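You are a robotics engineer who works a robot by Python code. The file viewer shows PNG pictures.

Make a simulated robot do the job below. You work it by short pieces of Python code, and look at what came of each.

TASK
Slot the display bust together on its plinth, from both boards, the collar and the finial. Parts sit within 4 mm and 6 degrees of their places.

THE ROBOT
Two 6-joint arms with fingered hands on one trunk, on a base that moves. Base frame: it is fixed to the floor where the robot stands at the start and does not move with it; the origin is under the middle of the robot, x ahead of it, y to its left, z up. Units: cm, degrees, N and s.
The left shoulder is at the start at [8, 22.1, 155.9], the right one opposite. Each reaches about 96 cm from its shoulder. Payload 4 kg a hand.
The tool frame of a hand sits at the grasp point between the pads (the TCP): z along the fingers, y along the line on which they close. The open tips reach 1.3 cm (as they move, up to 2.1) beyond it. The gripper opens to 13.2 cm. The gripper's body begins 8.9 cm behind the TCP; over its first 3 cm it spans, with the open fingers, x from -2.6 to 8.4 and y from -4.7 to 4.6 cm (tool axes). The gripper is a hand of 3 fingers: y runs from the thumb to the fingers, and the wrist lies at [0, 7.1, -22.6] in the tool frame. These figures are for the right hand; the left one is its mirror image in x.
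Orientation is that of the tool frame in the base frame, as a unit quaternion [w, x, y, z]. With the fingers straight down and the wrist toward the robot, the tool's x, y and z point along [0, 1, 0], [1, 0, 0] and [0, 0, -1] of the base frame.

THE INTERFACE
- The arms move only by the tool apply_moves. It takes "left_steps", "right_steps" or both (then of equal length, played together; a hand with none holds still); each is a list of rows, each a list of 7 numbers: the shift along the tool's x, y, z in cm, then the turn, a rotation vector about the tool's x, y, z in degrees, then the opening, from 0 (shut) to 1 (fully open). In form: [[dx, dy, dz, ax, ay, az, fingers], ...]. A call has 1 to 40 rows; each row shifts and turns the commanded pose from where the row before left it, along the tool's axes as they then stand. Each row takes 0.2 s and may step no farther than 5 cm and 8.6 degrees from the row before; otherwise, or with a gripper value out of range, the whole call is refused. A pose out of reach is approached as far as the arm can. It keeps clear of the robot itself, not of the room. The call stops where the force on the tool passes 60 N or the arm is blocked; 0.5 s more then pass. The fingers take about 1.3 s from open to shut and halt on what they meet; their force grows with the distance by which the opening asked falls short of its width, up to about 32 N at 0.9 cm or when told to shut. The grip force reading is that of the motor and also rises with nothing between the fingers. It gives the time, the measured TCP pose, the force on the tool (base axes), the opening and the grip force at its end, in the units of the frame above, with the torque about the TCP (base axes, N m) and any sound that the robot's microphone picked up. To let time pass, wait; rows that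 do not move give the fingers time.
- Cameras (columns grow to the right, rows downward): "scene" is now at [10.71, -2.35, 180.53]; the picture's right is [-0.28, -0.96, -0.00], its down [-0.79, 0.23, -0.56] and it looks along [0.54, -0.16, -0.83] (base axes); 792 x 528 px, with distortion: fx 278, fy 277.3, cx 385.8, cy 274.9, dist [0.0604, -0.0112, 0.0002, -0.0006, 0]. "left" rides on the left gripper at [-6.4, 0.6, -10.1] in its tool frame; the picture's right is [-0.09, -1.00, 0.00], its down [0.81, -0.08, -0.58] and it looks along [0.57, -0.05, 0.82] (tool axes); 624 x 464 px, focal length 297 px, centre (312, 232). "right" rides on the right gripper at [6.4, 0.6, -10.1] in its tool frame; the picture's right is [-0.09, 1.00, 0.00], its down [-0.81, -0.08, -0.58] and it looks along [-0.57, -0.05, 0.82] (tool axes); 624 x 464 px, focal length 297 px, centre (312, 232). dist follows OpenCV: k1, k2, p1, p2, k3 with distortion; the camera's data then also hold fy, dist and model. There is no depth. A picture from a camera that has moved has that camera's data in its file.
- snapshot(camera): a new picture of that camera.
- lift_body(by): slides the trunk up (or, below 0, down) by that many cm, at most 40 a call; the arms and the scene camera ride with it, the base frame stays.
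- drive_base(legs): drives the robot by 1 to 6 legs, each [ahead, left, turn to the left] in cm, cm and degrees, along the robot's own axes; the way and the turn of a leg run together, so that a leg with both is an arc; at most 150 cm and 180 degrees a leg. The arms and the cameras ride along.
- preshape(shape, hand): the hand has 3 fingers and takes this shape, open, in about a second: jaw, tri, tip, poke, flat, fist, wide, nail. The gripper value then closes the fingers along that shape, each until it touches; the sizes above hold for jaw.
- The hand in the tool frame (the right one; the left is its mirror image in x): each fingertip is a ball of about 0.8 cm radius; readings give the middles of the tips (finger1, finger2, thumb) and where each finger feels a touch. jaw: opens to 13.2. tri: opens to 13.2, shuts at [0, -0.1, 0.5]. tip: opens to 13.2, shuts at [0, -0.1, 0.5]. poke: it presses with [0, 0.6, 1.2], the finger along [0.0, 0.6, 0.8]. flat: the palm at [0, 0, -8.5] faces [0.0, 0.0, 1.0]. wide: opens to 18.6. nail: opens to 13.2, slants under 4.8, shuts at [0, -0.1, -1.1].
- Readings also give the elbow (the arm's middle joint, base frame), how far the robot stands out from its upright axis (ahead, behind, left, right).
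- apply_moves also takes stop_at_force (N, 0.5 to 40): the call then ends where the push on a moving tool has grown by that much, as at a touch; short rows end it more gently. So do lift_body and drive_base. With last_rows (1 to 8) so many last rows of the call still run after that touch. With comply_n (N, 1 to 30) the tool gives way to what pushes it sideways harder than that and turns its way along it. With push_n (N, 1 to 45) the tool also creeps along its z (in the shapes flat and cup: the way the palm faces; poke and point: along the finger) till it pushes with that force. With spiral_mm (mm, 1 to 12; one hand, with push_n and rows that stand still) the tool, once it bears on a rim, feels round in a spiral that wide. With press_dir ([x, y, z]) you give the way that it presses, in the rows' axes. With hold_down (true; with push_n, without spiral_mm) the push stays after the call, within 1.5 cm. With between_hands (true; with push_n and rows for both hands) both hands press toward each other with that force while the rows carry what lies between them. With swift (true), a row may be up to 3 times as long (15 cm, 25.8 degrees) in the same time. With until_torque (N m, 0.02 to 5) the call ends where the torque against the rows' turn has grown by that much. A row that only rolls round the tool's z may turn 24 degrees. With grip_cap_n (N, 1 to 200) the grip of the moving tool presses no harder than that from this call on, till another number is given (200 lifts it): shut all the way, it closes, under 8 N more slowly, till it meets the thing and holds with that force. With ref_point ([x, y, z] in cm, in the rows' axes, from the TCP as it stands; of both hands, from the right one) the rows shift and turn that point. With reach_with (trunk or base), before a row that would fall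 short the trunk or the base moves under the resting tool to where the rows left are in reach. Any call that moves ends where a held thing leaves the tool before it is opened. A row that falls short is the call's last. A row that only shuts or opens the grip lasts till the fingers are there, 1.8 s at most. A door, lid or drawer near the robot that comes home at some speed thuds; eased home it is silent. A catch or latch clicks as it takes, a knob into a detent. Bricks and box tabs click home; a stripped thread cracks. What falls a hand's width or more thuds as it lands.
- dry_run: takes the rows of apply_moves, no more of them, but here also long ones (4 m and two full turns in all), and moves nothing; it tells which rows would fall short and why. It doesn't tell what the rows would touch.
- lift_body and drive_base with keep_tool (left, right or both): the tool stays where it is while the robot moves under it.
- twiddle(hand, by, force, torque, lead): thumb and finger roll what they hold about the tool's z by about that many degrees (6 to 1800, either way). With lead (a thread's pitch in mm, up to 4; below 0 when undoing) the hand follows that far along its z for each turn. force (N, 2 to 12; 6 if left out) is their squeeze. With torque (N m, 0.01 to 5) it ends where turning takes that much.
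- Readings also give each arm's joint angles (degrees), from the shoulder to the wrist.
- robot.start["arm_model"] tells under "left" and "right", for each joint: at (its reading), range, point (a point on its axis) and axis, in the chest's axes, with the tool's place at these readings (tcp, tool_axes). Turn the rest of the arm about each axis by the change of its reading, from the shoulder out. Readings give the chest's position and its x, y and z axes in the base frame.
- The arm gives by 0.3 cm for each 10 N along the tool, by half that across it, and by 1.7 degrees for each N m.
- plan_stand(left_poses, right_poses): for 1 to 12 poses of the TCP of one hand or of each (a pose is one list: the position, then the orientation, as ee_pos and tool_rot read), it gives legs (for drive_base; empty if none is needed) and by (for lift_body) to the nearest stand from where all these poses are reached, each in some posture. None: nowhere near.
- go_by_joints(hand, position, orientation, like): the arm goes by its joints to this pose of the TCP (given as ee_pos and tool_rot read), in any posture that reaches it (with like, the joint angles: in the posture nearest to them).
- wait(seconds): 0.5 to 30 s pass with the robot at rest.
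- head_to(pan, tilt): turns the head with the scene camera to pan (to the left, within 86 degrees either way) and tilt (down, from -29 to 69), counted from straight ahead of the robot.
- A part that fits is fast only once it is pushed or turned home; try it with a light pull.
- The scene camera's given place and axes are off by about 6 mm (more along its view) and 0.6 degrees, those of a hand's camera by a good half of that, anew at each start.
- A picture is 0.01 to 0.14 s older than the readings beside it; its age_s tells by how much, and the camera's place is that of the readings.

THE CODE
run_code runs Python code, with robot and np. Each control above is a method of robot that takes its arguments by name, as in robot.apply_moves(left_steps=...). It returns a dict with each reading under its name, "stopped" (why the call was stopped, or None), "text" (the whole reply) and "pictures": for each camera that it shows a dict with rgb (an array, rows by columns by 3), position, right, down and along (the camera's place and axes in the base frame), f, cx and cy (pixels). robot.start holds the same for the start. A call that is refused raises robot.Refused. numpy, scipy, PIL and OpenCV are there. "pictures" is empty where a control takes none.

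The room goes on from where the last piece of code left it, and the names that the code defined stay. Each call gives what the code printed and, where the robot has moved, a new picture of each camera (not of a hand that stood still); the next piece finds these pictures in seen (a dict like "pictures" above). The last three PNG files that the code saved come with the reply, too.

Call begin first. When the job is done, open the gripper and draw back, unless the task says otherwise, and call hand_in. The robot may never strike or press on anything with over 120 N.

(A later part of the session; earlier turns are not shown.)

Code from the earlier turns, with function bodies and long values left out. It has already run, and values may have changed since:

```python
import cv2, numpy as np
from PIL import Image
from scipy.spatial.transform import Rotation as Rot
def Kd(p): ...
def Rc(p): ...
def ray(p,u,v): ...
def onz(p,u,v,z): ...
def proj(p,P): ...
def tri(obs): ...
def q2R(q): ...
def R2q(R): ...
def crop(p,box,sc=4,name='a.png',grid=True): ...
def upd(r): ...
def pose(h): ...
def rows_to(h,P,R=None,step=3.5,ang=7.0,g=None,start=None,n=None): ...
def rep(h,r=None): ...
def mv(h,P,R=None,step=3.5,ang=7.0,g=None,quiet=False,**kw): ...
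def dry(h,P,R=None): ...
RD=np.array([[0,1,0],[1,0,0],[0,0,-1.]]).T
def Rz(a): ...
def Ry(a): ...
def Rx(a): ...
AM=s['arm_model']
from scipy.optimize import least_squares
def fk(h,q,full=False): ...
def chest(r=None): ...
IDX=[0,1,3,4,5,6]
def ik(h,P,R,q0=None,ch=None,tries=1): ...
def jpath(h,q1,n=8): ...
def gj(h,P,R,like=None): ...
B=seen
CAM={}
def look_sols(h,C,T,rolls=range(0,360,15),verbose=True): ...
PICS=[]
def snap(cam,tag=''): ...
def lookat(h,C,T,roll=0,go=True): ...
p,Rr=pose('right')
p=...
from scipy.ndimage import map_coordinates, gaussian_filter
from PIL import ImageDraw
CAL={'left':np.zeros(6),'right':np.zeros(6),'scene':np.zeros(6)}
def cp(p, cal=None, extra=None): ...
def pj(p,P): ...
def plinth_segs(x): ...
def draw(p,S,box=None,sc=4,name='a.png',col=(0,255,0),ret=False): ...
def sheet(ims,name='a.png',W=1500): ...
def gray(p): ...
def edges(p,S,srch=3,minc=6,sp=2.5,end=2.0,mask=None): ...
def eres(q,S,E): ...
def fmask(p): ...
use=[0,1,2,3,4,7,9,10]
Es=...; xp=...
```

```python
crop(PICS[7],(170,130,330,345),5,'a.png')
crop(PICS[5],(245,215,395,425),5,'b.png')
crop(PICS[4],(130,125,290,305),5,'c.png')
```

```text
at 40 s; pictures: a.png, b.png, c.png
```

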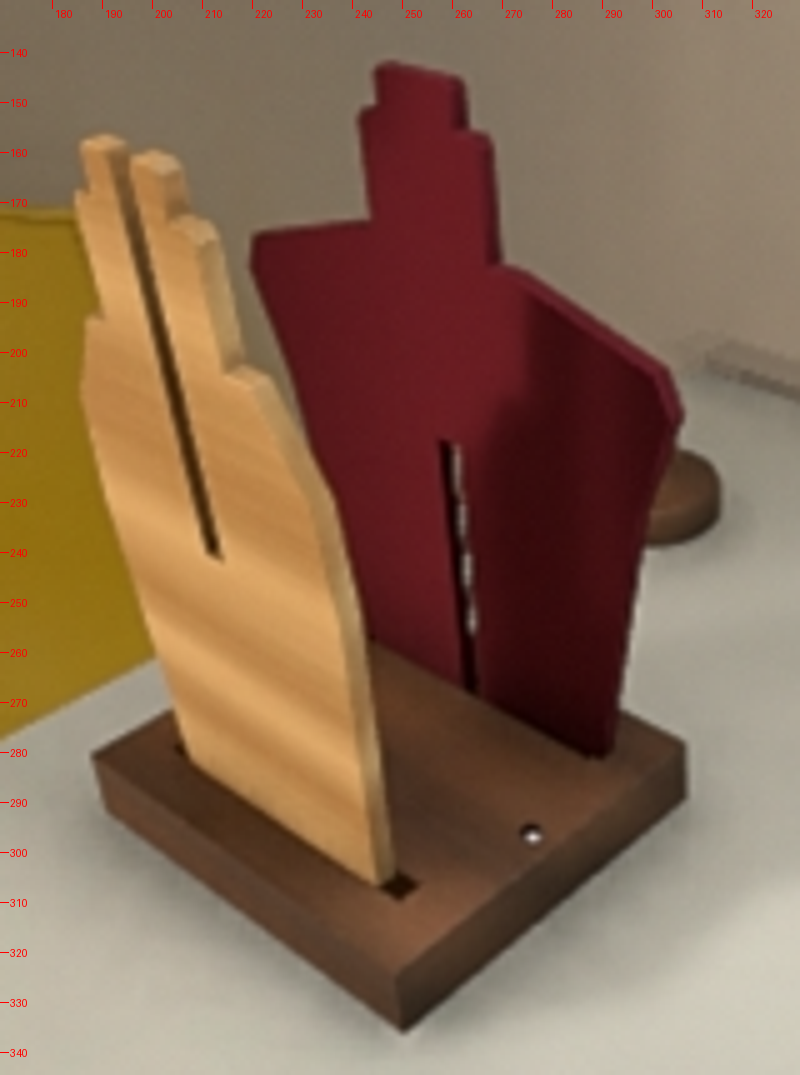

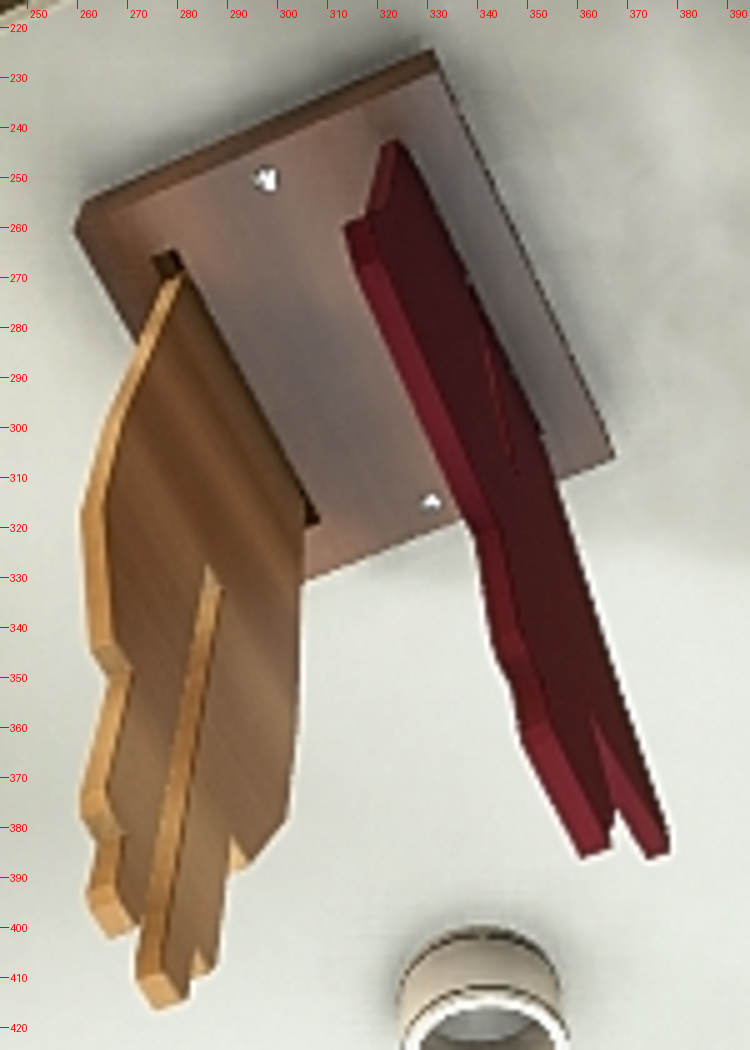

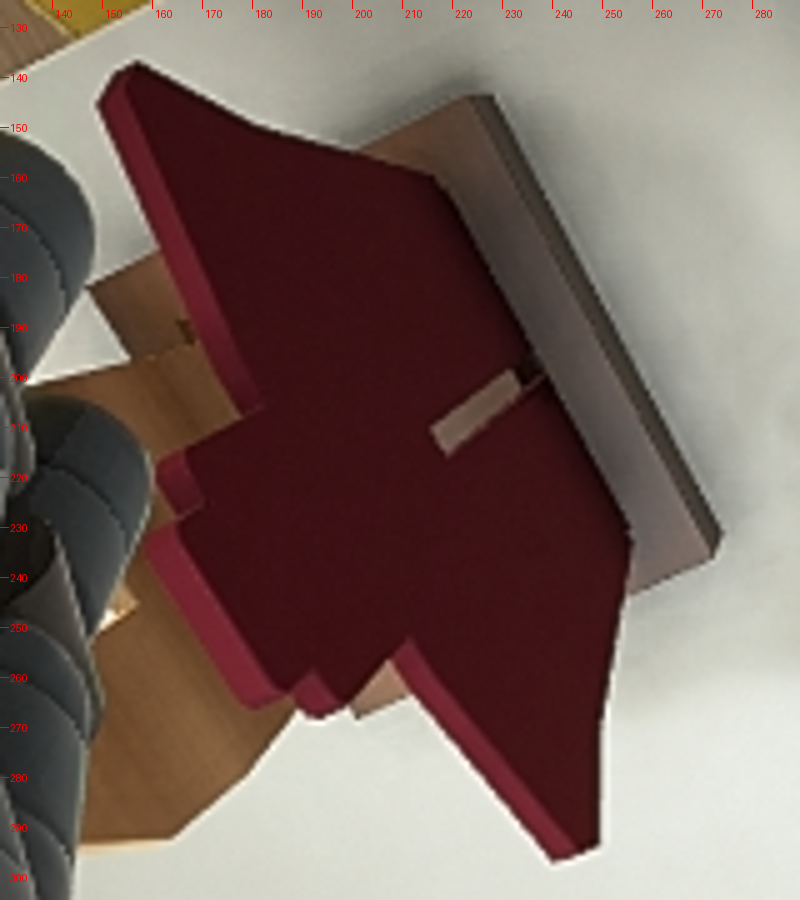

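```python
C=lambda i:cp(PICS[i])
for nm,obs in dict(
 rack_near=[(7,249.3,323.7),(8,353.5,348.5)],
 rack_left=[(7,187.7,280.3),(8,245.3,301.7),(5,259,260)],
 rack_right=[(7,306.2,278),(8,386,282.7),(5,367,305.7),(4,272,235.5)],
 rack_foot=[(7,250,335.5),(8,352,362.3)],
 screw=[(7,275.5,296),(8,364.3,308),(5,330.5,314.3)],
 w_slot=[(7,212.3,240.8),(8,299.8,247.3)],
 w_neckR=[(7,213,203.7),(8,321.2,197.7)],
 w_neckL=[(7,190,193),(8,275,186.7)],
 w_botR=[(7,244.5,306.5),(8,337,326.3)],
 w_botL=[(7,207.5,281.5),(8,271.5,300.3)],
 w_topL=[(7,188.5,158.5),(8,285.8,138),],
 w_topR=[(7,198.5,162),(8,306,140.5),],
 r_neckR=[(7,267,182.5),(8,357,170)],
 r_top=[(7,252,144),(8,339,122.3)],
 r_shR=[(7,302.5,213.5),(8,411,203)],
 ).items():
    print(nm,*tri([(C(i),u,v) for i,u,v in obs]))
```

```text
rack_near [ 64.46 -14.6   79.84] [0. 0.]
rack_left [65.8  -1.65 79.85] [0.06 0.06 0.01]
rack_right [ 75.28 -15.66  79.81] [0.06 0.1  0.09 0.07]
rack_foot [ 64.27 -14.64  78.05] [0.03 0.03]
screw [ 69.99 -14.21  79.8 ] [0.06 0.12 0.07]
w_slot [66.27 -8.36 88.53] [0.03 0.03]
w_neckR [ 65.65 -10.58  94.12] [0.02 0.02]
w_neckL [66.26 -6.15 94.12] [0.01 0.01]
w_botR [ 66.03 -12.43  80.25] [0.05 0.05]
w_botL [67.04 -4.35 79.96] [0.06 0.06]
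w_topL [66.14 -7.42 98.29] [0.01 0.01]
w_topR [65.95 -9.18 98.28] [0.02 0.02]
r_neckR [ 73.35 -11.41  94.12] [0.02 0.02]
r_top [73.77 -9.2  98.36] [0.03 0.03]
r_shR [ 72.68 -17.    91.78] [0.08 0.08]
at 40 s; pictures: none, as the robot has not moved
```

```python
def frame(x):
    # x: top centre xyz, yaw, lean (about width axis), roll (about normal). axes: n, u, v
    return np.array(x[:3]),Rz(x[3])@Ry(x[4])@Rx(x[5])
def unproj(p,x,uv,off):
    o_,R=frame(x);out=[]
    for u,v in uv:
        o,r=ray(p,u,v);t=((o_+R[:,0]*off-o)@R[:,0])/(r@R[:,0]);out.append((R.T@(o+t*r-o_))[1:])
    return np.array(out)
xw=np.array([66.3,-8.33,98.35,-7.5,-1.5,0])
uv=[(271.5,300.3),(259.5,236),(258.3,208),(268,186.3),(275,186.7),(273.3,153),(275,150.7),(280.3,150.7),(280.5,138),(282.5,136.2),(290,136.5),(291.7,139),(296.5,246),(303,248),(300,141),(302,138.5),(310,139),(311.5,141.5),(311.3,155.7),(319,156.7),(321.3,159.5),(321.2,197.7),(331,199),(346,228),(346.5,260),(337,326.3)]
print(unproj(C(8),xw,uv,-.3).T)
xr=np.array([73.95,-9.25,98.35,-6,0,0])
uv=[(244.3,258),(228,202),(219.7,183.5),(220.3,177),(240,173.7),(243.7,173.5),(241.3,153),(243,151),(245,150.7),(244.3,143.5),(246,142),(259,145),(260.3,147),(260.7,155.5),(265,156.5),(266.3,158.5),(267,182.5),(272,183.7),(300.3,204.5),(303,213.5),(297,235),(290,281),(257.3,217.5),(261.5,219)]
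print(unproj(C(7),xr,uv,-.3).T)
uv=[(216,160),(180,149.7),(157,137),(154,139.5),(179,201),(181.7,206),(166.7,215),(166,217),(170,225),(164.5,229),(184,262),(187,262.7),(192,258.7),(197,265.3),(199,265.3),(211,252.7),(214,258),(244,294),(249,293),(249.5,270),(255.7,232.5),(215.3,210.7),(218.5,215.7)]
print(unproj(C(4),xr,uv,.3).T)
```

```text
[[  4.     4.66   4.4    3.02   2.26   2.17   1.98   1.46   1.37   1.17   0.48   0.34   0.31  -0.39  -0.4   -0.58  -1.26  -1.39  -1.36  -2.02  -2.21
   -2.23  -3.09  -4.49  -4.7   -4.13]
 [-18.26  -9.97  -6.82  -4.39  -4.28  -1.37  -1.16  -1.09  -0.1    0.06   0.11  -0.05  -9.74  -9.73  -0.12   0.09   0.13  -0.04  -1.09  -1.07  -1.25
   -4.32  -4.24  -6.46  -9.53 -17.93]]
[[  4.61   6.56   7.85   7.43   2.89   2.12   2.09   1.71   1.32   1.29   0.94  -1.32  -1.51  -1.44  -2.17  -2.36  -2.13  -2.99  -7.41  -7.79  -6.74
   -5.14   0.39  -0.44]
 [-18.6   -9.41  -6.85  -5.77  -4.28  -4.09  -1.42  -1.11  -1.    -0.13   0.1    0.11  -0.09  -1.1   -1.08  -1.28  -4.29  -4.24  -5.7   -6.74 -10.05
  -18.23  -9.95  -9.9 ]]
[[  5.29   6.89   8.1    7.88   2.78   2.35   2.27   2.18   1.57   1.54  -1.02  -1.21  -1.27  -1.89  -2.01  -2.08  -2.59  -7.2   -7.74  -6.62  -4.97
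    0.47  -0.12]
 [-18.51  -9.91  -6.88  -6.13  -4.28  -4.23  -1.53  -1.3   -1.18  -0.31  -0.14  -0.41  -1.27  -1.37  -1.62  -4.39  -4.35  -5.79  -6.88  -9.99 -18.58
   -9.96 -10.04]]
at 40 s; pictures: none, as the robot has not moved
```

```python
SH={'wood':np.array([4.0,-18.4,4.7,-9.8,4.45,-6.7,3.05,-4.3,2.22,-1.15,1.38,.35,-9.8,.3,3.5,-19.9]),
    'red':np.array([5.0,-18.4,6.7,-10,7.9,-6.85,2.9,-4.3,2.22,-1.15,1.38,.35,-9.9,.3,4.5,-19.9,7.45,-5.8])}
def outline(kind,sh=None):
    s_=SH[kind] if sh is None else sh
    a,va,b,vb,c,vc,d,vd,nk,vn,tp,sl,vs,th,tab,vt=s_[:16]
    if kind=='wood':
        h=[(tab,vt),(tab,va),(a,va),(b,vb),(c,vc),(d,vd),(nk,vd),(nk,vn),(tp,vn),(tp,0),(sl,0),(sl,vs)]
    else:
        h=[(sl,vs),(sl,vt),(tab,vt),(tab,va),(a,va),(b,vb),(c,vc),(s_[16],s_[17]),(d,vd),(nk,vd),(nk,vn),(tp,vn),(tp,0)]
    h=np.array(h);return np.vstack([h,h[::-1]*[-1,1]]),th   # CCW in (u,v)
def bsegs(kind,x,cam=None,sh=None,sides=None):
    O,th=outline(kind,sh);o_,R=frame(x);n=len(O)
    a=O;b=np.roll(O,-1,0)
    if sides is None and cam is not None:
        c=R.T@(cam-o_);d=b-a;nn=np.c_[d[:,1],-d[:,0]]
        vis=((c[1:]-(a+b)/2)*nn).sum(1)>0
        sides=np.where(vis,-1,1)*np.sign(c[0])
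    if sides is None:
        return np.concatenate([bsegs(kind,x,None,sh,np.ones(n))[0],bsegs(kind,x,None,sh,-np.ones(n))[0]]),None
    A_=np.c_[sides*th,a]@R.T+o_;B_=np.c_[sides*th,b]@R.T+o_
    return np.stack([A_,B_],1),sides
def bmask(p,kind,x,dil=2):
    m=np.zeros(p['rgb'].shape[:2],np.uint8);O,th=outline(kind);o_,R=frame(x)
    for sd in(-1,0,1):
        cv2.fillPoly(m,[np.round(pj(cp(p),np.c_[np.full(len(O),sd*th),O]@R.T+o_)).astype(np.int32)],1)
    return cv2.dilate(m,np.ones((2*dil+1,)*2,np.uint8))
def fit_board(kind,x,pics,shape=None,masks=None,vmin=-18.2,srchs=(4,2.5,1.5),free_extra=True,prior=None,vmax=1):
    x=np.array(x,float);sh=SH[kind].copy();shape=[] if shape is None else list(shape)
    for p in pics:p.setdefault('extra',np.zeros(6))
    for srch in srchs:
        Es=[];sds=[]
        O,_=outline(kind,sh);vm=(O[:,1]+np.roll(O,-1,0)[:,1])/2
        for k,p in enumerate(pics):
            S,sd=bsegs(kind,x,cp(p)['position'],sh);m=fmask(p)
            if masks and masks[k] is not None:m=m|masks[k]
            E=edges(p,S,srch,mask=m,end=1.5,sp=2)
            E=E[(vm[E[:,0].astype(int)]>vmin)&(vm[E[:,0].astype(int)]<vmax)];Es.append(E);sds.append(sd)
        ex0=[p['extra'].copy() for p in pics];sh0=SH[kind].copy()
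        def f(y):
            s2=sh.copy();s2[shape]=y[6:6+len(shape)];r=[(s2-sh0)/.2]
            for k,p in enumerate(pics):
                ex=y[6+len(shape)+6*k:][:6] if free_extra else ex0[k]
                r.append(eres(cp(p,None,ex),bsegs(kind,y[:6],None,s2,sds[k])[0],Es[k])/.6)
                if free_extra:r.append(ex/.03)
            if prior is not None:r.append((y[:6]-prior[0])/prior[1])
            return np.concatenate(r)
        o=least_squares(f,np.r_[x,sh[shape],np.concatenate(ex0) if free_extra else []],loss='cauchy',max_nfev=25)
        x=o.x[:6];sh[shape]=o.x[6:6+len(shape)]
    exs=[o.x[6+len(shape)+6*k:][:6] for k in range(len(pics))] if free_extra else ex0
    print(kind,x,'med',np.median(np.abs(o.fun)).round(2),[len(e) for e in Es])
    return x,sh,exs
B['left']['cam']='left';B['right']['cam']='right';PICS+= [B['left'],B['right']]
wi=[5,6,7,8,11,12]
xw,sh,ex=fit_board('wood',xw,[PICS[i] for i in wi],shape=[0,2,3,4,5,6,7,8,9,10,11,12,13]);print(sh,np.array(ex));SH['wood']=sh
ri=[4,5,7,8,11,12]
xr,sh,ex=fit_board('red',xr,[PICS[i] for i in ri],shape=[0,2,3,4,5,6,7,8,9,10,11,12,13,16,17],masks=[None,None,bmask(PICS[7],'wood',xw),bmask(PICS[8],'wood',xw),None,None]);print(sh,np.array(ex));SH['red']=sh
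ims=[]
for i in [4,5,6,7,8,11]:
    q=C(i);ims.append(draw(q,np.concatenate([bsegs('wood',xw,q['position'])[0],bsegs('red',xr,q['position'])[0]]),sc=3,ret=True))
sheet(ims[:3],'a.png');sheet(ims[3:],'b.png')
```

```text
wood [66.12 -8.42 98.36 -5.72 -2.14 -0.16] med 0.37 [163, 115, 204, 257, 105, 53]
[  3.97 -18.4    4.57  -9.87   4.36  -6.8    2.97  -4.36   2.18  -1.18   1.37   0.36  -9.88   0.26   3.5  -19.9 ] [[ 0.01  0.21 -0.01 -0.   -0.   -0.01]
 [ 0.    0.25  0.    0.    0.01 -0.  ]
 [-0.01  0.    0.    0.   -0.    0.  ]
 [ 0.02  0.06  0.02 -0.    0.02 -0.19]
 [-0.01 -0.   -0.01  0.   -0.01 -0.01]
 [ 0.01 -0.   -0.    0.    0.01  0.  ]]
red [74.01 -9.16 98.28 -5.96  0.07  0.01] med 0.27 [158, 132, 153, 97, 27, 74]
[  5.18 -18.4    6.76  -9.91   7.95  -6.78   2.97  -4.42   2.16  -1.21   1.36   0.36  -9.96   0.27   4.5  -19.9    7.49  -5.74] [[-0.    0.09 -0.01 -0.   -0.01 -0.01]
 [ 0.07  0.01 -0.   -0.01 -0.01 -0.  ]
 [ 0.    0.    0.01  0.    0.08 -0.31]
 [-0.02  0.11 -0.   -0.01 -0.   -0.01]
 [ 0.13 -0.01 -0.01  0.01  0.01 -0.  ]
 [ 0.02 -0.   -0.    0.    0.01 -0.01]]
at 40 s; pictures: a.png, b.png
```

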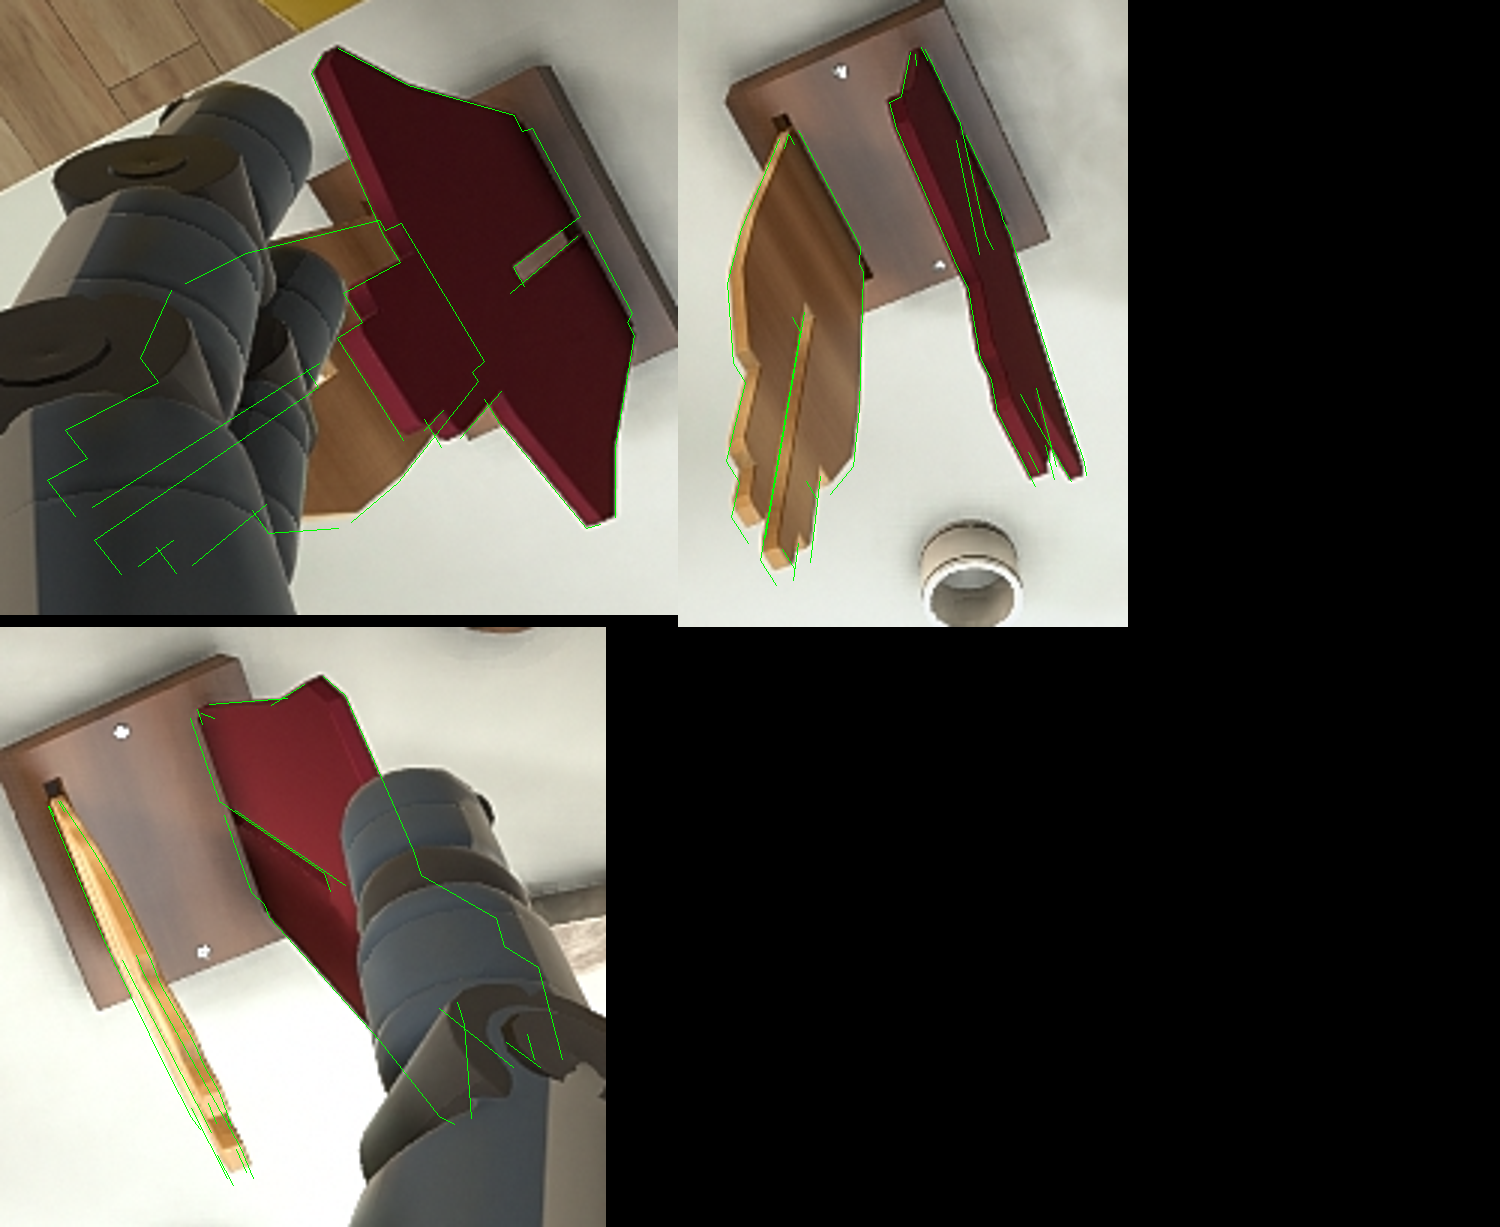

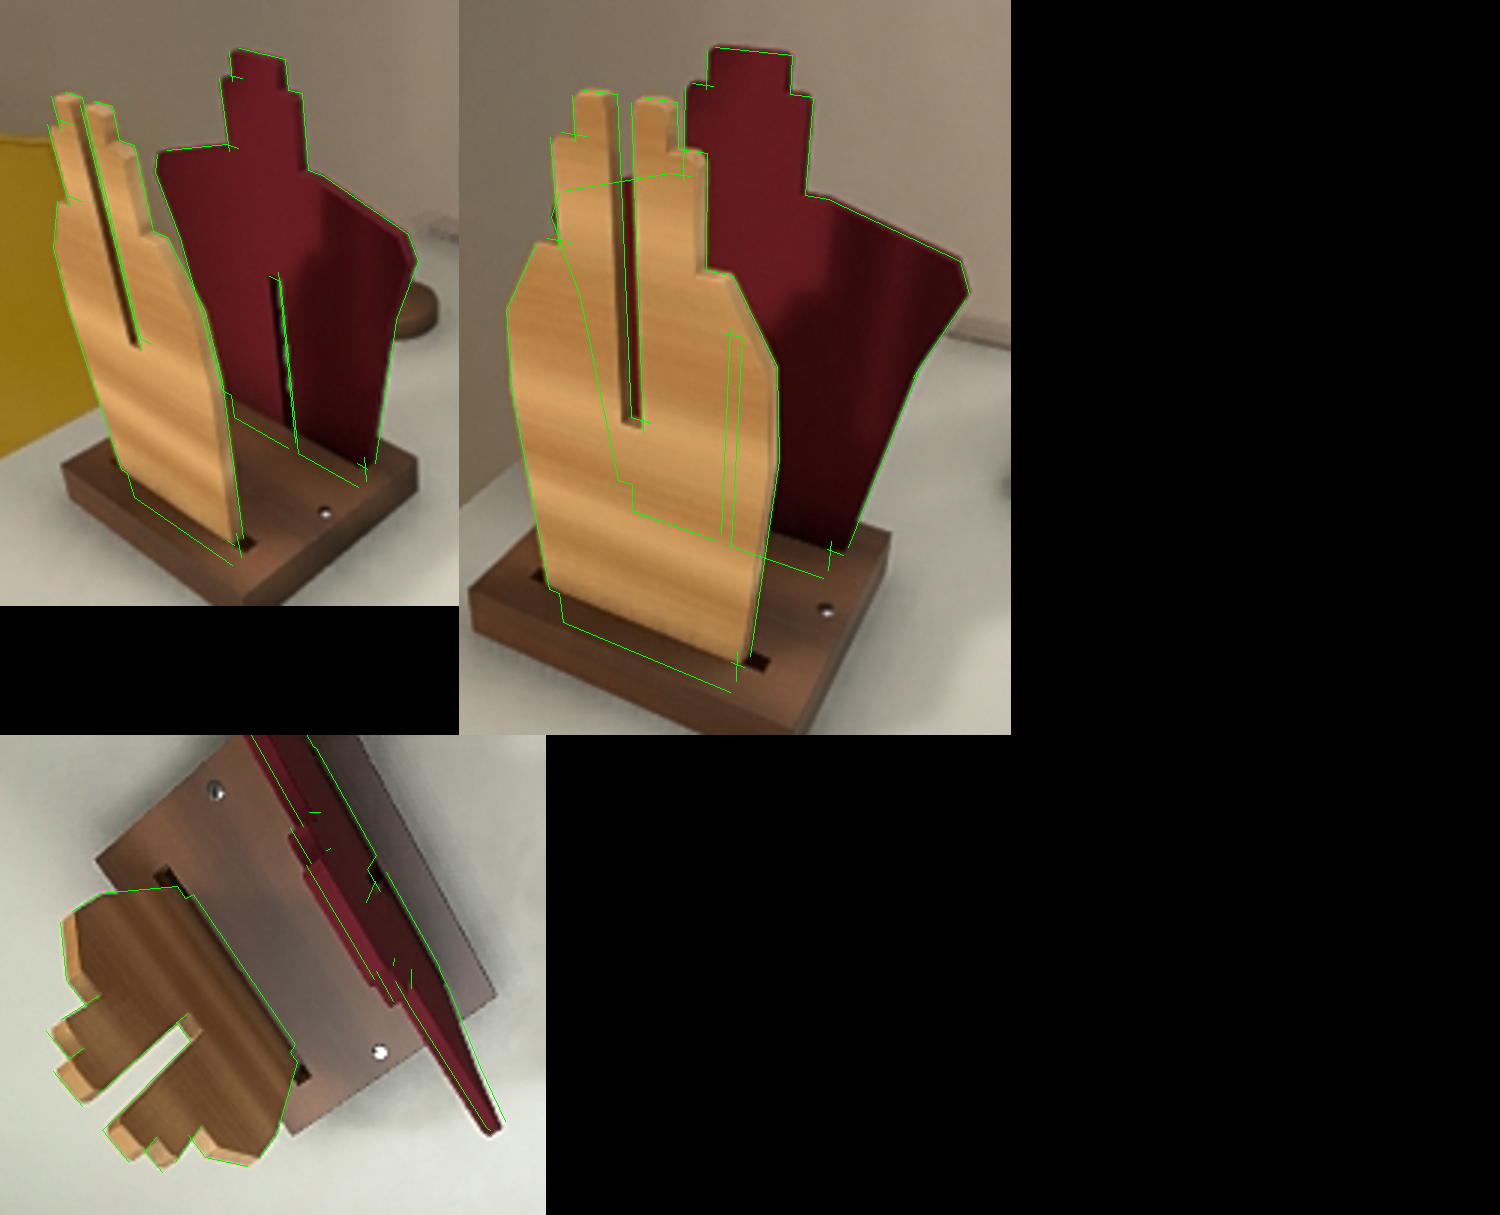

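```python
def joint_fit(srchs=(4,2.5,1.5)):
    global xp,xw,xr
    allp=sorted(set(use+wi+ri));shw=[0,2,3,4,5,6,7,8,9,10,11,12,13];shr=shw+[16,17]
    for srch in srchs:
        obs=[]
        S=plinth_segs(xp)
        for i in use: obs.append((i,'pl',edges(PICS[i],S,min(srch,2.5),mask=fmask(PICS[i])),None))
        for kind,x,ii in(('wood',xw,wi),('red',xr,ri)):
            O,_=outline(kind);vm=(O[:,1]+np.roll(O,-1,0)[:,1])/2
            for i in ii:
                p=PICS[i];S,sd=bsegs(kind,x,cp(p)['position']);m=fmask(p)
                if kind=='red' and i in(7,8): m=m|bmask(p,'wood',xw)
                E=edges(p,S,srch,mask=m,end=1.5,sp=2);E=E[vm[E[:,0].astype(int)]>-18.2];obs.append((i,kind,E,sd))
        n0=33+len(shw)+len(shr)
        def unp(y):
            sw=SH['wood'].copy();sw[shw]=y[33:33+len(shw)];sr=SH['red'].copy();sr[shr]=y[33+len(shw):n0]
            return sw,sr
        def f(y):
            sw,sr=unp(y);cal={'left':y[9:15],'right':y[15:21]}
            Q={i:cp(PICS[i],cal[PICS[i]['cam']],y[n0+6*k:n0+6*k+6]) for k,i in enumerate(allp)}
            S=plinth_segs(y[:9]);r=[]
            for i,kind,E,sd in obs:
                r.append(eres(Q[i],S if kind=='pl' else bsegs(kind,y[21:27] if kind=='wood' else y[27:33],None,sw if kind=='wood' else sr,sd)[0],E)/.6)
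            r=np.concatenate(r);r=np.sign(r)*np.sqrt(np.log1p(r*r))
            return np.r_[r,y[n0:]/.04,y[9:21]/.3,(sw-SH['wood'])/.3,(sr-SH['red'])/.3]
        y0=np.r_[xp,CAL['left'],CAL['right'],xw,xr,SH['wood'][shw],SH['red'][shr],np.concatenate([PICS[i]['extra'] for i in allp])]
        o=least_squares(f,y0,max_nfev=12);y=o.x
        xp=y[:9];CAL['left']=y[9:15];CAL['right']=y[15:21];xw=y[21:27];xr=y[27:33];SH['wood'],SH['red']=unp(y)
        for k,i in enumerate(allp):PICS[i]['extra']=y[n0+6*k:n0+6*k+6]
        print(o.cost,xp,xw,xr,CAL['left'],CAL['right'])
    for i in allp:print(i,PICS[i]['extra'])
    print(SH)
import time;t=time.time();use=[0,1,2,3,4,5,6,7,9,10,11];joint_fit((6,4,2.5,1.5));print(time.time()-t)
ims=[]
for i in [4,5,6,7,8,11]:
    q=C(i);ims.append(draw(q,np.concatenate([bsegs('wood',xw,q['position'])[0],bsegs('red',xr,q['position'])[0]]),sc=3,ret=True))
sheet(ims[:3],'a.png');sheet(ims[3:],'b.png')
```

```text
1117.1378771161842 [ 85.67 -29.12  80.67 -18.31   4.57   3.58   0.35   7.51   5.52] [66.22 -8.37 98.37 -5.62 -2.06 -0.04] [73.98 -9.19 98.37 -6.    0.13  0.15] [-0.12 -0.02  0.23 -0.09  0.38 -0.42] [ 0.09  0.58 -0.36  0.1   0.23 -0.04]
852.6936777167623 [ 85.66 -29.11  80.7  -18.31   4.57   3.58   0.35   7.51   5.52] [66.23 -8.36 98.39 -5.56 -2.07 -0.04] [73.99 -9.19 98.39 -5.99  0.18  0.14] [-0.11 -0.04  0.2  -0.12  0.36 -0.43] [ 0.09  0.57 -0.37  0.12  0.23 -0.05]
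560.6257836792133 [ 85.67 -29.11  80.7  -18.32   4.57   3.58   0.35   7.51   5.52] [66.23 -8.35 98.39 -5.68 -2.04 -0.05] [73.99 -9.18 98.4  -6.    0.18  0.14] [-0.1  -0.03  0.19 -0.11  0.35 -0.43] [ 0.08  0.57 -0.38  0.12  0.23 -0.05]
439.4126235660435 [ 85.66 -29.11  80.71 -18.33   4.57   3.58   0.35   7.51   5.52] [66.23 -8.34 98.4  -5.73 -2.03 -0.06] [73.99 -9.18 98.41 -6.01  0.16  0.16] [-0.09 -0.03  0.18 -0.1   0.34 -0.41] [ 0.07  0.57 -0.38  0.12  0.25 -0.04]
0 [-0.01  0.02 -0.02 -0.01 -0.   -0.  ]
1 [ 0.02 -0.03  0.06  0.01  0.01  0.  ]
2 [ 0.08  0.04  0.02 -0.03  0.05  0.01]
3 [-0.04 -0.07  0.04  0.05 -0.03  0.  ]
4 [-0.03  0.07  0.   -0.05 -0.03  0.02]
5 [ 0.01  0.04 -0.04 -0.02 -0.   -0.05]
6 [-0.08  0.02  0.    0.01  0.01 -0.01]
7 [ 0.   -0.01  0.05 -0.01  0.    0.03]
8 [-0.02  0.05  0.03 -0.02  0.   -0.01]
9 [ 0.   -0.03 -0.05  0.02 -0.   -0.01]
10 [-0.   -0.01 -0.03  0.02 -0.01 -0.01]
11 [ 0.04 -0.09 -0.05  0.03 -0.01  0.02]
12 [ 0.02  0.01  0.   -0.01  0.01 -0.01]
{'wood': array([  4.01, -18.4 ,   4.6 , -10.03,   4.4 ,  -6.85,   3.01,  -4.39,   2.2 ,  -1.2 ,   1.39,   0.35,  -9.93,   0.25,   3.5 , -19.9 ]), 'red': array([  5.18, -18.4 ,   6.76,  -9.84,   7.95,  -6.76,   2.96,  -4.41,   2.15,  -1.2 ,   1.34,   0.37,  -9.84,   0.28,   4.5 , -19.9 ,   7.48,
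        -5.71])}
31.94992232322693
at 40 s; pictures: a.png, b.png
```

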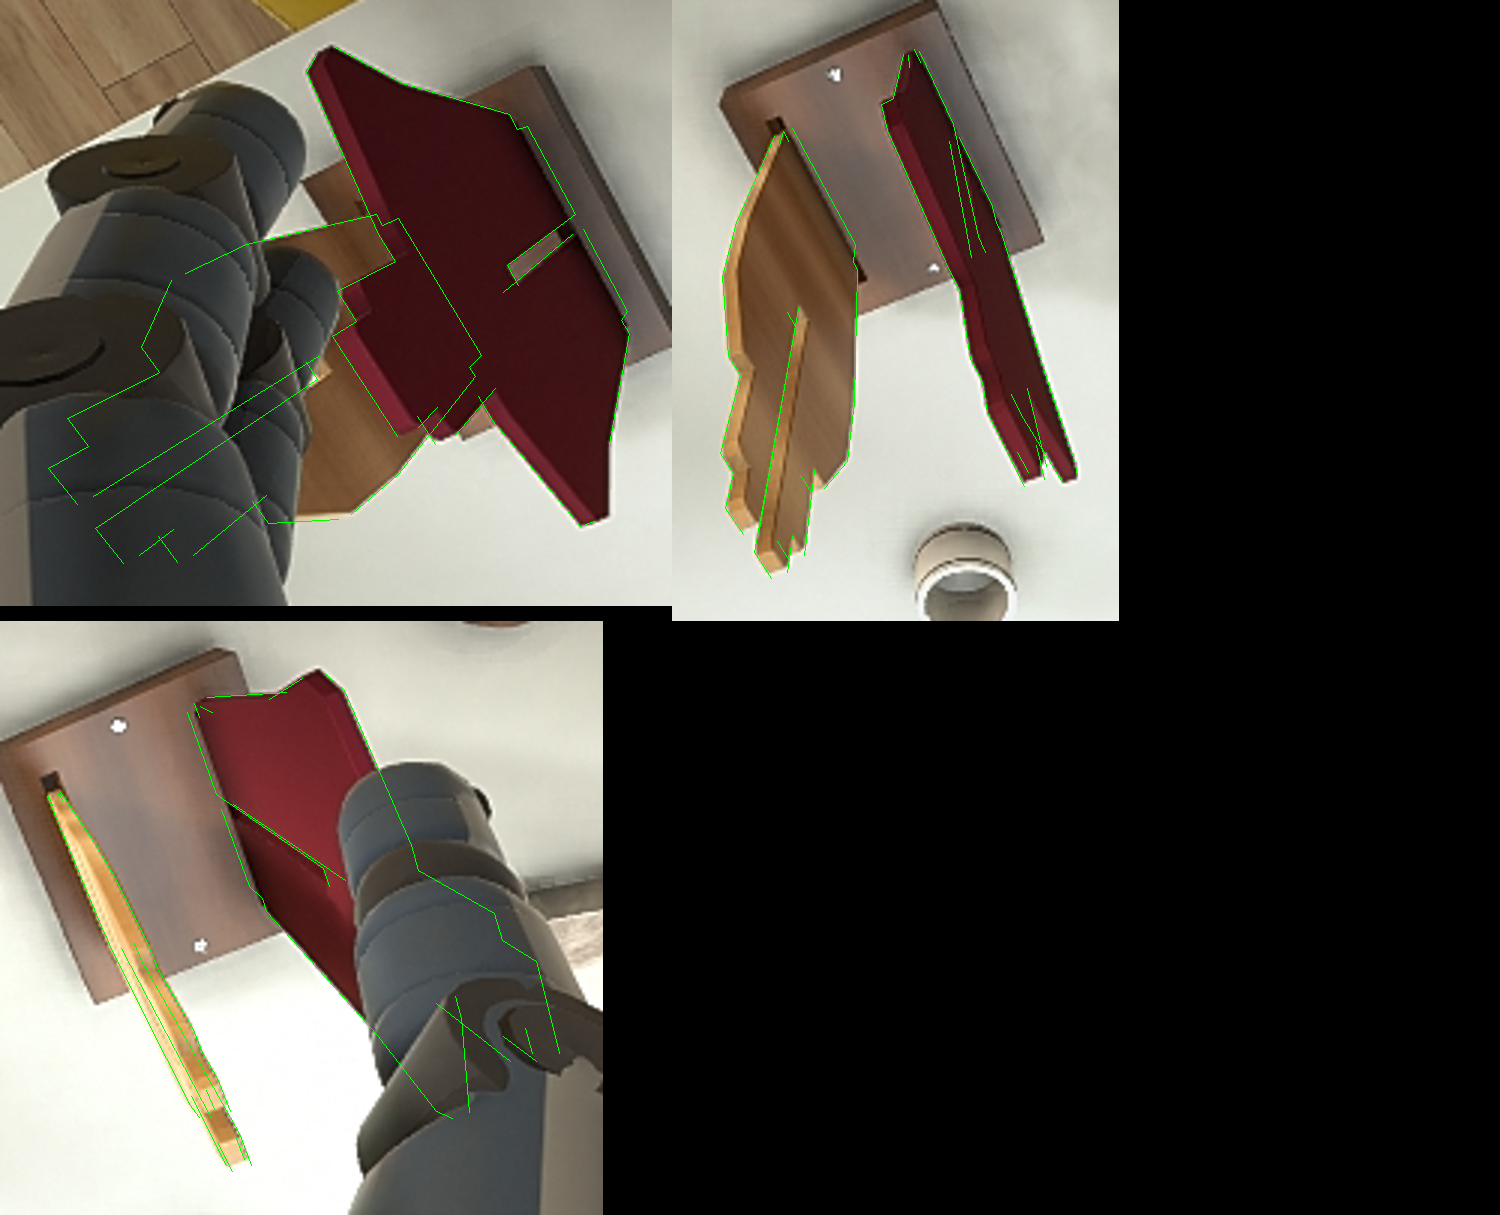

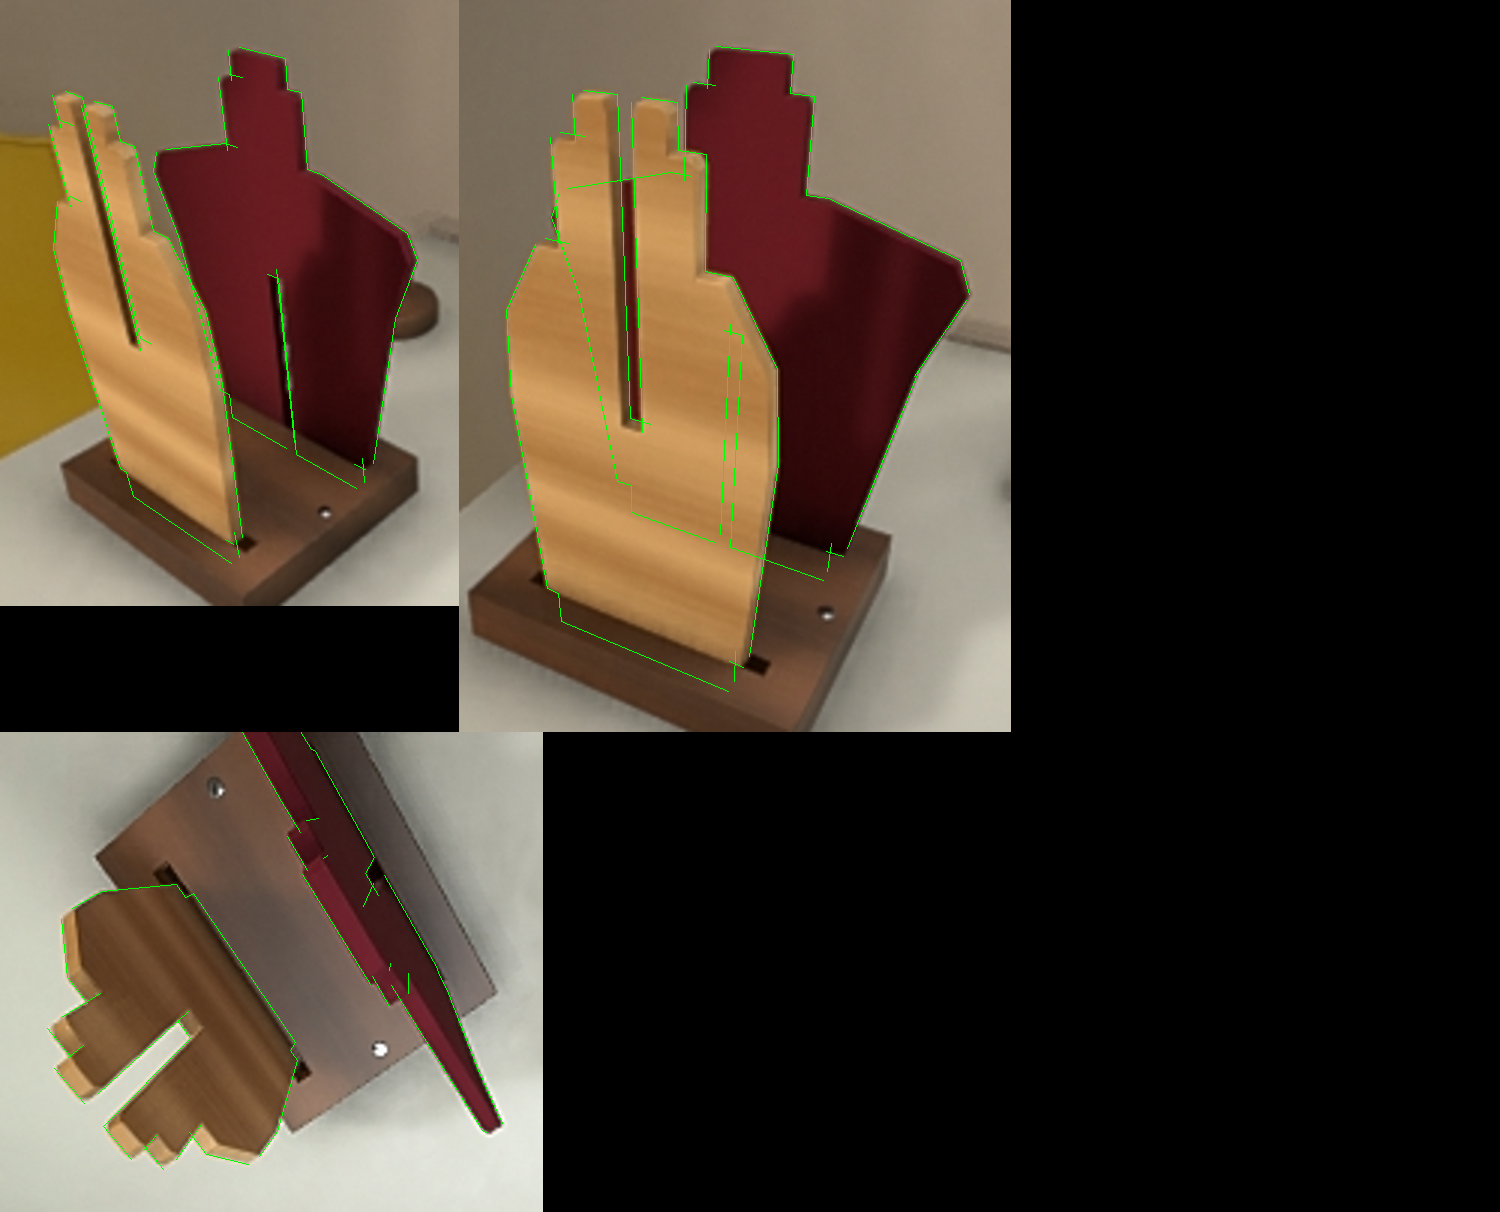

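```python
def marg(h,q):
    rg=np.array(AM[h]['range'])[IDX];return np.minimum(q[IDX]-rg[:,0],rg[:,1]-q[IDX]).min()
print(chest())
poses=[('wg',[66.3,-8.3,95],174.2),('wl',[66.3,-8.3,102],174.2),('wp',[85.7,-29.1,102],71.7),('wp2',[85.7,-29.1,96],71.7),('rg',[74,-9.2,95],174),('rh',[85.7,-29.1,118],161.7),('rl',[85.7,-29.1,96],161.7)]
for c in ([15,-22,146],[15,-22,156],[15,-36,156],[20,-36,156],[20,-40,150]):
    print(c)
    for n,P,y in poses:
        q,e=ik('left',P,Rz(y)@RD,q0=[-14,30,0,88,1,-76,140],ch=(np.array(c,float),np.eye(3)));print('  L',n,np.round(q).astype(int),round(e,1),round(marg('left',q)),end='   ')
        q,e=ik('right',P,Rz(y)@RD,q0=[-14,30,0,88,-20,-76,-120],ch=(np.array(c,float),np.eye(3)));print('  R',n,np.round(q).astype(int),round(e,1),round(marg('right',q)))
```

```text
(array([ 14.94, -21.77, 146.1 ]), array([[ 1.  , -0.01,  0.  ],
       [ 0.01,  1.  ,  0.  ],
       [-0.  , -0.  ,  1.  ]]))
[15, -22, 146]
  L wg [ -5   0   0 111   7 -70 172] 5.2 0     R wg [ -45   22    0   82  -30  -78 -130] 0.0 37
  L wl [ -6   3   0 119   6 -82 172] 5.7 0     R wl [ -45   24    0   90  -30  -87 -135] 0.0 28
  L wp [-19  67   0  12  41 -81  83] 0.3 10     R wp [ -18   67    0   12  -32 -103  -54] 0.0 10
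  L wp2 [-19  62   0  12  41 -76  80] 1.9 10     R wp2 [-18  62   0  12 -31 -98 -51] 1.6 10
  L rg [ -6  11   0  96   7 -68 172] 5.0 0     R rg [ -39   31    0   68  -28  -71 -133] 0.0 39
  L rh [-23  51   0  71   3 -82 172] 7.1 0     R rh [ -17   46    0   82  -22  -93 -153] 0.0 19
  L rl [-22  45   0  44   8 -49 172] 5.7 0     R rl [ -17   35    0   63  -24  -66 -141] 0.0 31
[15, -22, 156]
  L wg [ -6  -2   0  96   8 -54 172] 4.4 0     R wg [ -45   22    0   66  -33  -64 -121] 0.0 51
  L wl [ -5  -1   0 107   7 -65 172] 4.9 0     R wl [ -45   21    0   78  -31  -74 -128] 0.0 41
  L wp [-19  59   0  12  42 -72  77] 3.2 10     R wp [-18  59   0  12 -31 -94 -49] 2.9 10
  L wp2 [-19  55   0  12  43 -67  73] 5.4 10     R wp2 [-18  55   0  12 -31 -88 -46] 5.1 10
  L rg [ -6  11   0  81   8 -51 172] 4.2 0     R rg [ -39   33    0   48  -33  -55 -122] 0.0 46
  L rh [-22  45   0  64   6 -69 172] 6.6 0     R rh [ -17   39    0   77  -22  -82 -148] 0.0 24
  L rl [-23  57   0   2  11 -18 172] 3.7 0     R rl [ -17   38    0   41  -30  -48 -131] 0.0 39
[15, -36, 156]
  L wg [ 10  -2   0  96  12 -56 162] 0.0 10     R wg [-54  52   0  12 -45 -51 -95] 1.0 10
  L wl [ 10  -1   0 107  10 -68 164] 0.0 8     R wl [ -54   43    0   41  -37  -67 -111] 0.0 39
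  L wp [ -8  58   0  12  40 -81  69] 0.8 10     R wp [-28  61   0  12 -26 -95 -40] 6.9 10
  L wp2 [ -8  54   0  12  40 -75  65] 3.1 10     R wp2 [-28  56   0  12 -26 -89 -38] 9.0 10
  L rg [  7  10   0  82  10 -54 164] 0.0 8     R rg [-48  53   0  12 -45 -45 -99] 4.1 10
  L rh [-12  37   0  79   5 -77 172] 1.5 0     R rh [ -29   48    0   59  -29  -79 -134] 0.0 36
  L rl [-13  35   0  46   5 -41 172] 0.1 0     R rl [ -29   53    0   12  -43  -43 -106] 2.1 10
[20, -36, 156]
  L wg [ 11  -9   0 104  13 -57 160] 0.0 12     R wg [ -58   41    0   34  -41  -61 -100] 0.0 32
  L wl [ 11  -8   0 115  11 -68 163] 0.0 9     R wl [ -58   36    0   54  -37  -74 -111] 0.0 41
  L wp [ -8  40   0  48  39 -95  81] 0.0 20     R wp [-30  60   0  12 -25 -98 -39] 3.7 10
  L wp2 [ -8  46   0  26  40 -83  71] 0.0 24     R wp2 [-30  55   0  12 -25 -92 -37] 5.9 10
  L rg [  8   2   0  92  11 -56 163] 0.0 9     R rg [-51  53   0  12 -45 -49 -96] 1.7 10
  L rh [-13  30   0  92   5 -82 172] 2.2 0     R rh [ -31   41    0   73  -29  -86 -136] 0.0 29
  L rl [-14  24   0  63   6 -48 172] 0.8 0     R rl [ -31   42    0   34  -37  -54 -114] 0.0 32
[20, -40, 150]
  L wg [ 18  -7   0 112  16 -68 155] 0.0 17     R wg [ -60   46    0   34  -39  -67 -103] 0.0 32
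  L wl [ 18  -4   0 121  15 -80 159] 0.0 13     R wl [ -60   43    0   52  -36  -79 -112] 0.0 36
  L wp [  -4   38    0   61   40 -106   85] 0.0 9     R wp [ -33   64    0   12  -24 -104  -39] 3.5 10
  L wp2 [ -4  39   0  50  39 -98  78] 0.0 17     R wp2 [-33  60   0  12 -24 -98 -36] 5.3 10
  L rg [ 13   4   0 100  13 -66 160] 0.0 12     R rg [-54  58   0  12 -43 -54 -99] 1.5 10
  L rh [-10  34   0  97   6 -91 172] 0.9 0     R rh [ -34   48    0   71  -31  -91 -136] 0.0 24
  L rl [-10  22   0  77   6 -60 171] 0.0 1     R rl [ -34   43    0   41  -35  -63 -117] 0.0 39
at 40 s; pictures: none, as the robot has not moved
```

```python
for c in ([21,-21,148],[21,-21,152],[23,-22,152],[21,-22,155]):
    print(c)
    for n,P,y in poses+[('col',[61,-33.5,80],161),('fin',[88.8,-5.3,81],161)]:
        q,e=ik('right',P,Rz(y)@RD,q0=[-14,30,0,88,-20,-76,-120],ch=(np.array(c,float),np.eye(3)));print('  R',n,np.round(q).astype(int),round(e,1),round(marg('right',q)))
sc=snap('scene');crop(sc,(290,370,460,500),6,'a.png')
print(onz(sc,343,405,0),onz(sc,338,407,0),[onz(sc,u,v,23) for u,v in((329,450),(334,430),(347,421),(380,419))])
```

```text
[21, -21, 148]
  R wg [ -49   14    0   91  -32  -81 -127] 0.0 34
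  R wl [ -49   16    0   99  -32  -90 -132] 0.0 25
  R wp [ -19   47    0   46  -35 -115  -63] 2.1 0
  R wp2 [ -19   44    0   44  -33 -111  -58] 0.0 4
  R rg [ -42   21    0   80  -30  -74 -131] 0.0 41
  R rh [ -18   36    0   96  -22  -98 -154] 0.0 17
  R rl [ -18   24    0   78  -24  -69 -142] 0.0 30
  R col [ -25  -14    0   96  -32  -56 -124] 0.0 48
  R fin [-36  49   0  12 -49 -41 -92] 7.2 10
[21, -21, 152]
  R wg [ -49   13    0   85  -33  -75 -123] 0.0 40
  R wl [ -49   15    0   95  -32  -85 -129] 0.0 30
  R wp [ -19   43    0   48  -34 -114  -61] 0.0 1
  R wp2 [ -19   47    0   30  -31 -103  -53] 0.0 12
  R rg [ -42   21    0   73  -31  -69 -127] 0.0 45
  R rh [ -18   33    0   95  -22  -93 -152] 0.0 20
  R rl [ -18   24    0   72  -25  -63 -139] 0.0 33
  R col [ -25  -12    0   88  -35  -50 -120] 0.0 52
  R fin [-36  47   0  12 -52 -38 -88] 9.3 10
[23, -22, 152]
  R wg [ -52   13    0   86  -34  -77 -121] 0.0 38
  R wl [ -52   14    0   96  -33  -86 -127] 0.0 29
  R wp [ -20   41    0   51  -34 -115  -60] 1.1 0
  R wp2 [ -21   42    0   41  -32 -108  -54] 0.0 7
  R rg [ -44   20    0   75  -32  -70 -126] 0.0 45
  R rh [ -19   31    0   98  -23  -95 -152] 0.0 20
  R rl [ -19   21    0   76  -26  -65 -138] 0.0 34
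  R col [ -28  -14    0   89  -37  -52 -116] 0.0 52
  R fin [-38  46   0  12 -52 -39 -87] 8.6 10
[21, -22, 155]
  R wg [ -50   15    0   78  -34  -71 -119] 0.0 44
  R wl [ -50   15    0   89  -32  -81 -126] 0.0 34
  R wp [ -20   46    0   39  -32 -109  -56] 0.0 6
  R wp2 [-20  54   0  12 -30 -92 -46] 0.7 10
  R rg [ -43   23    0   66  -32  -64 -123] 0.0 49
  R rh [ -19   31    0   92  -23  -90 -150] 0.0 22
  R rl [ -19   24    0   65  -27  -59 -135] 0.0 37
  R col [ -26   -9    0   80  -38  -47 -114] 0.0 57
  R fin [-37  45   0  12 -55 -36 -84] 11.4 10
[46.24  1.97  0.  ] [45.27  4.62  0.  ] [array([25.71,  3.26, 23.  ]), array([33.21,  1.91, 23.  ]), array([36.75, -3.71, 23.  ]), array([ 37.56, -19.03,  23.  ])]
at 40 s; pictures: a.png
```

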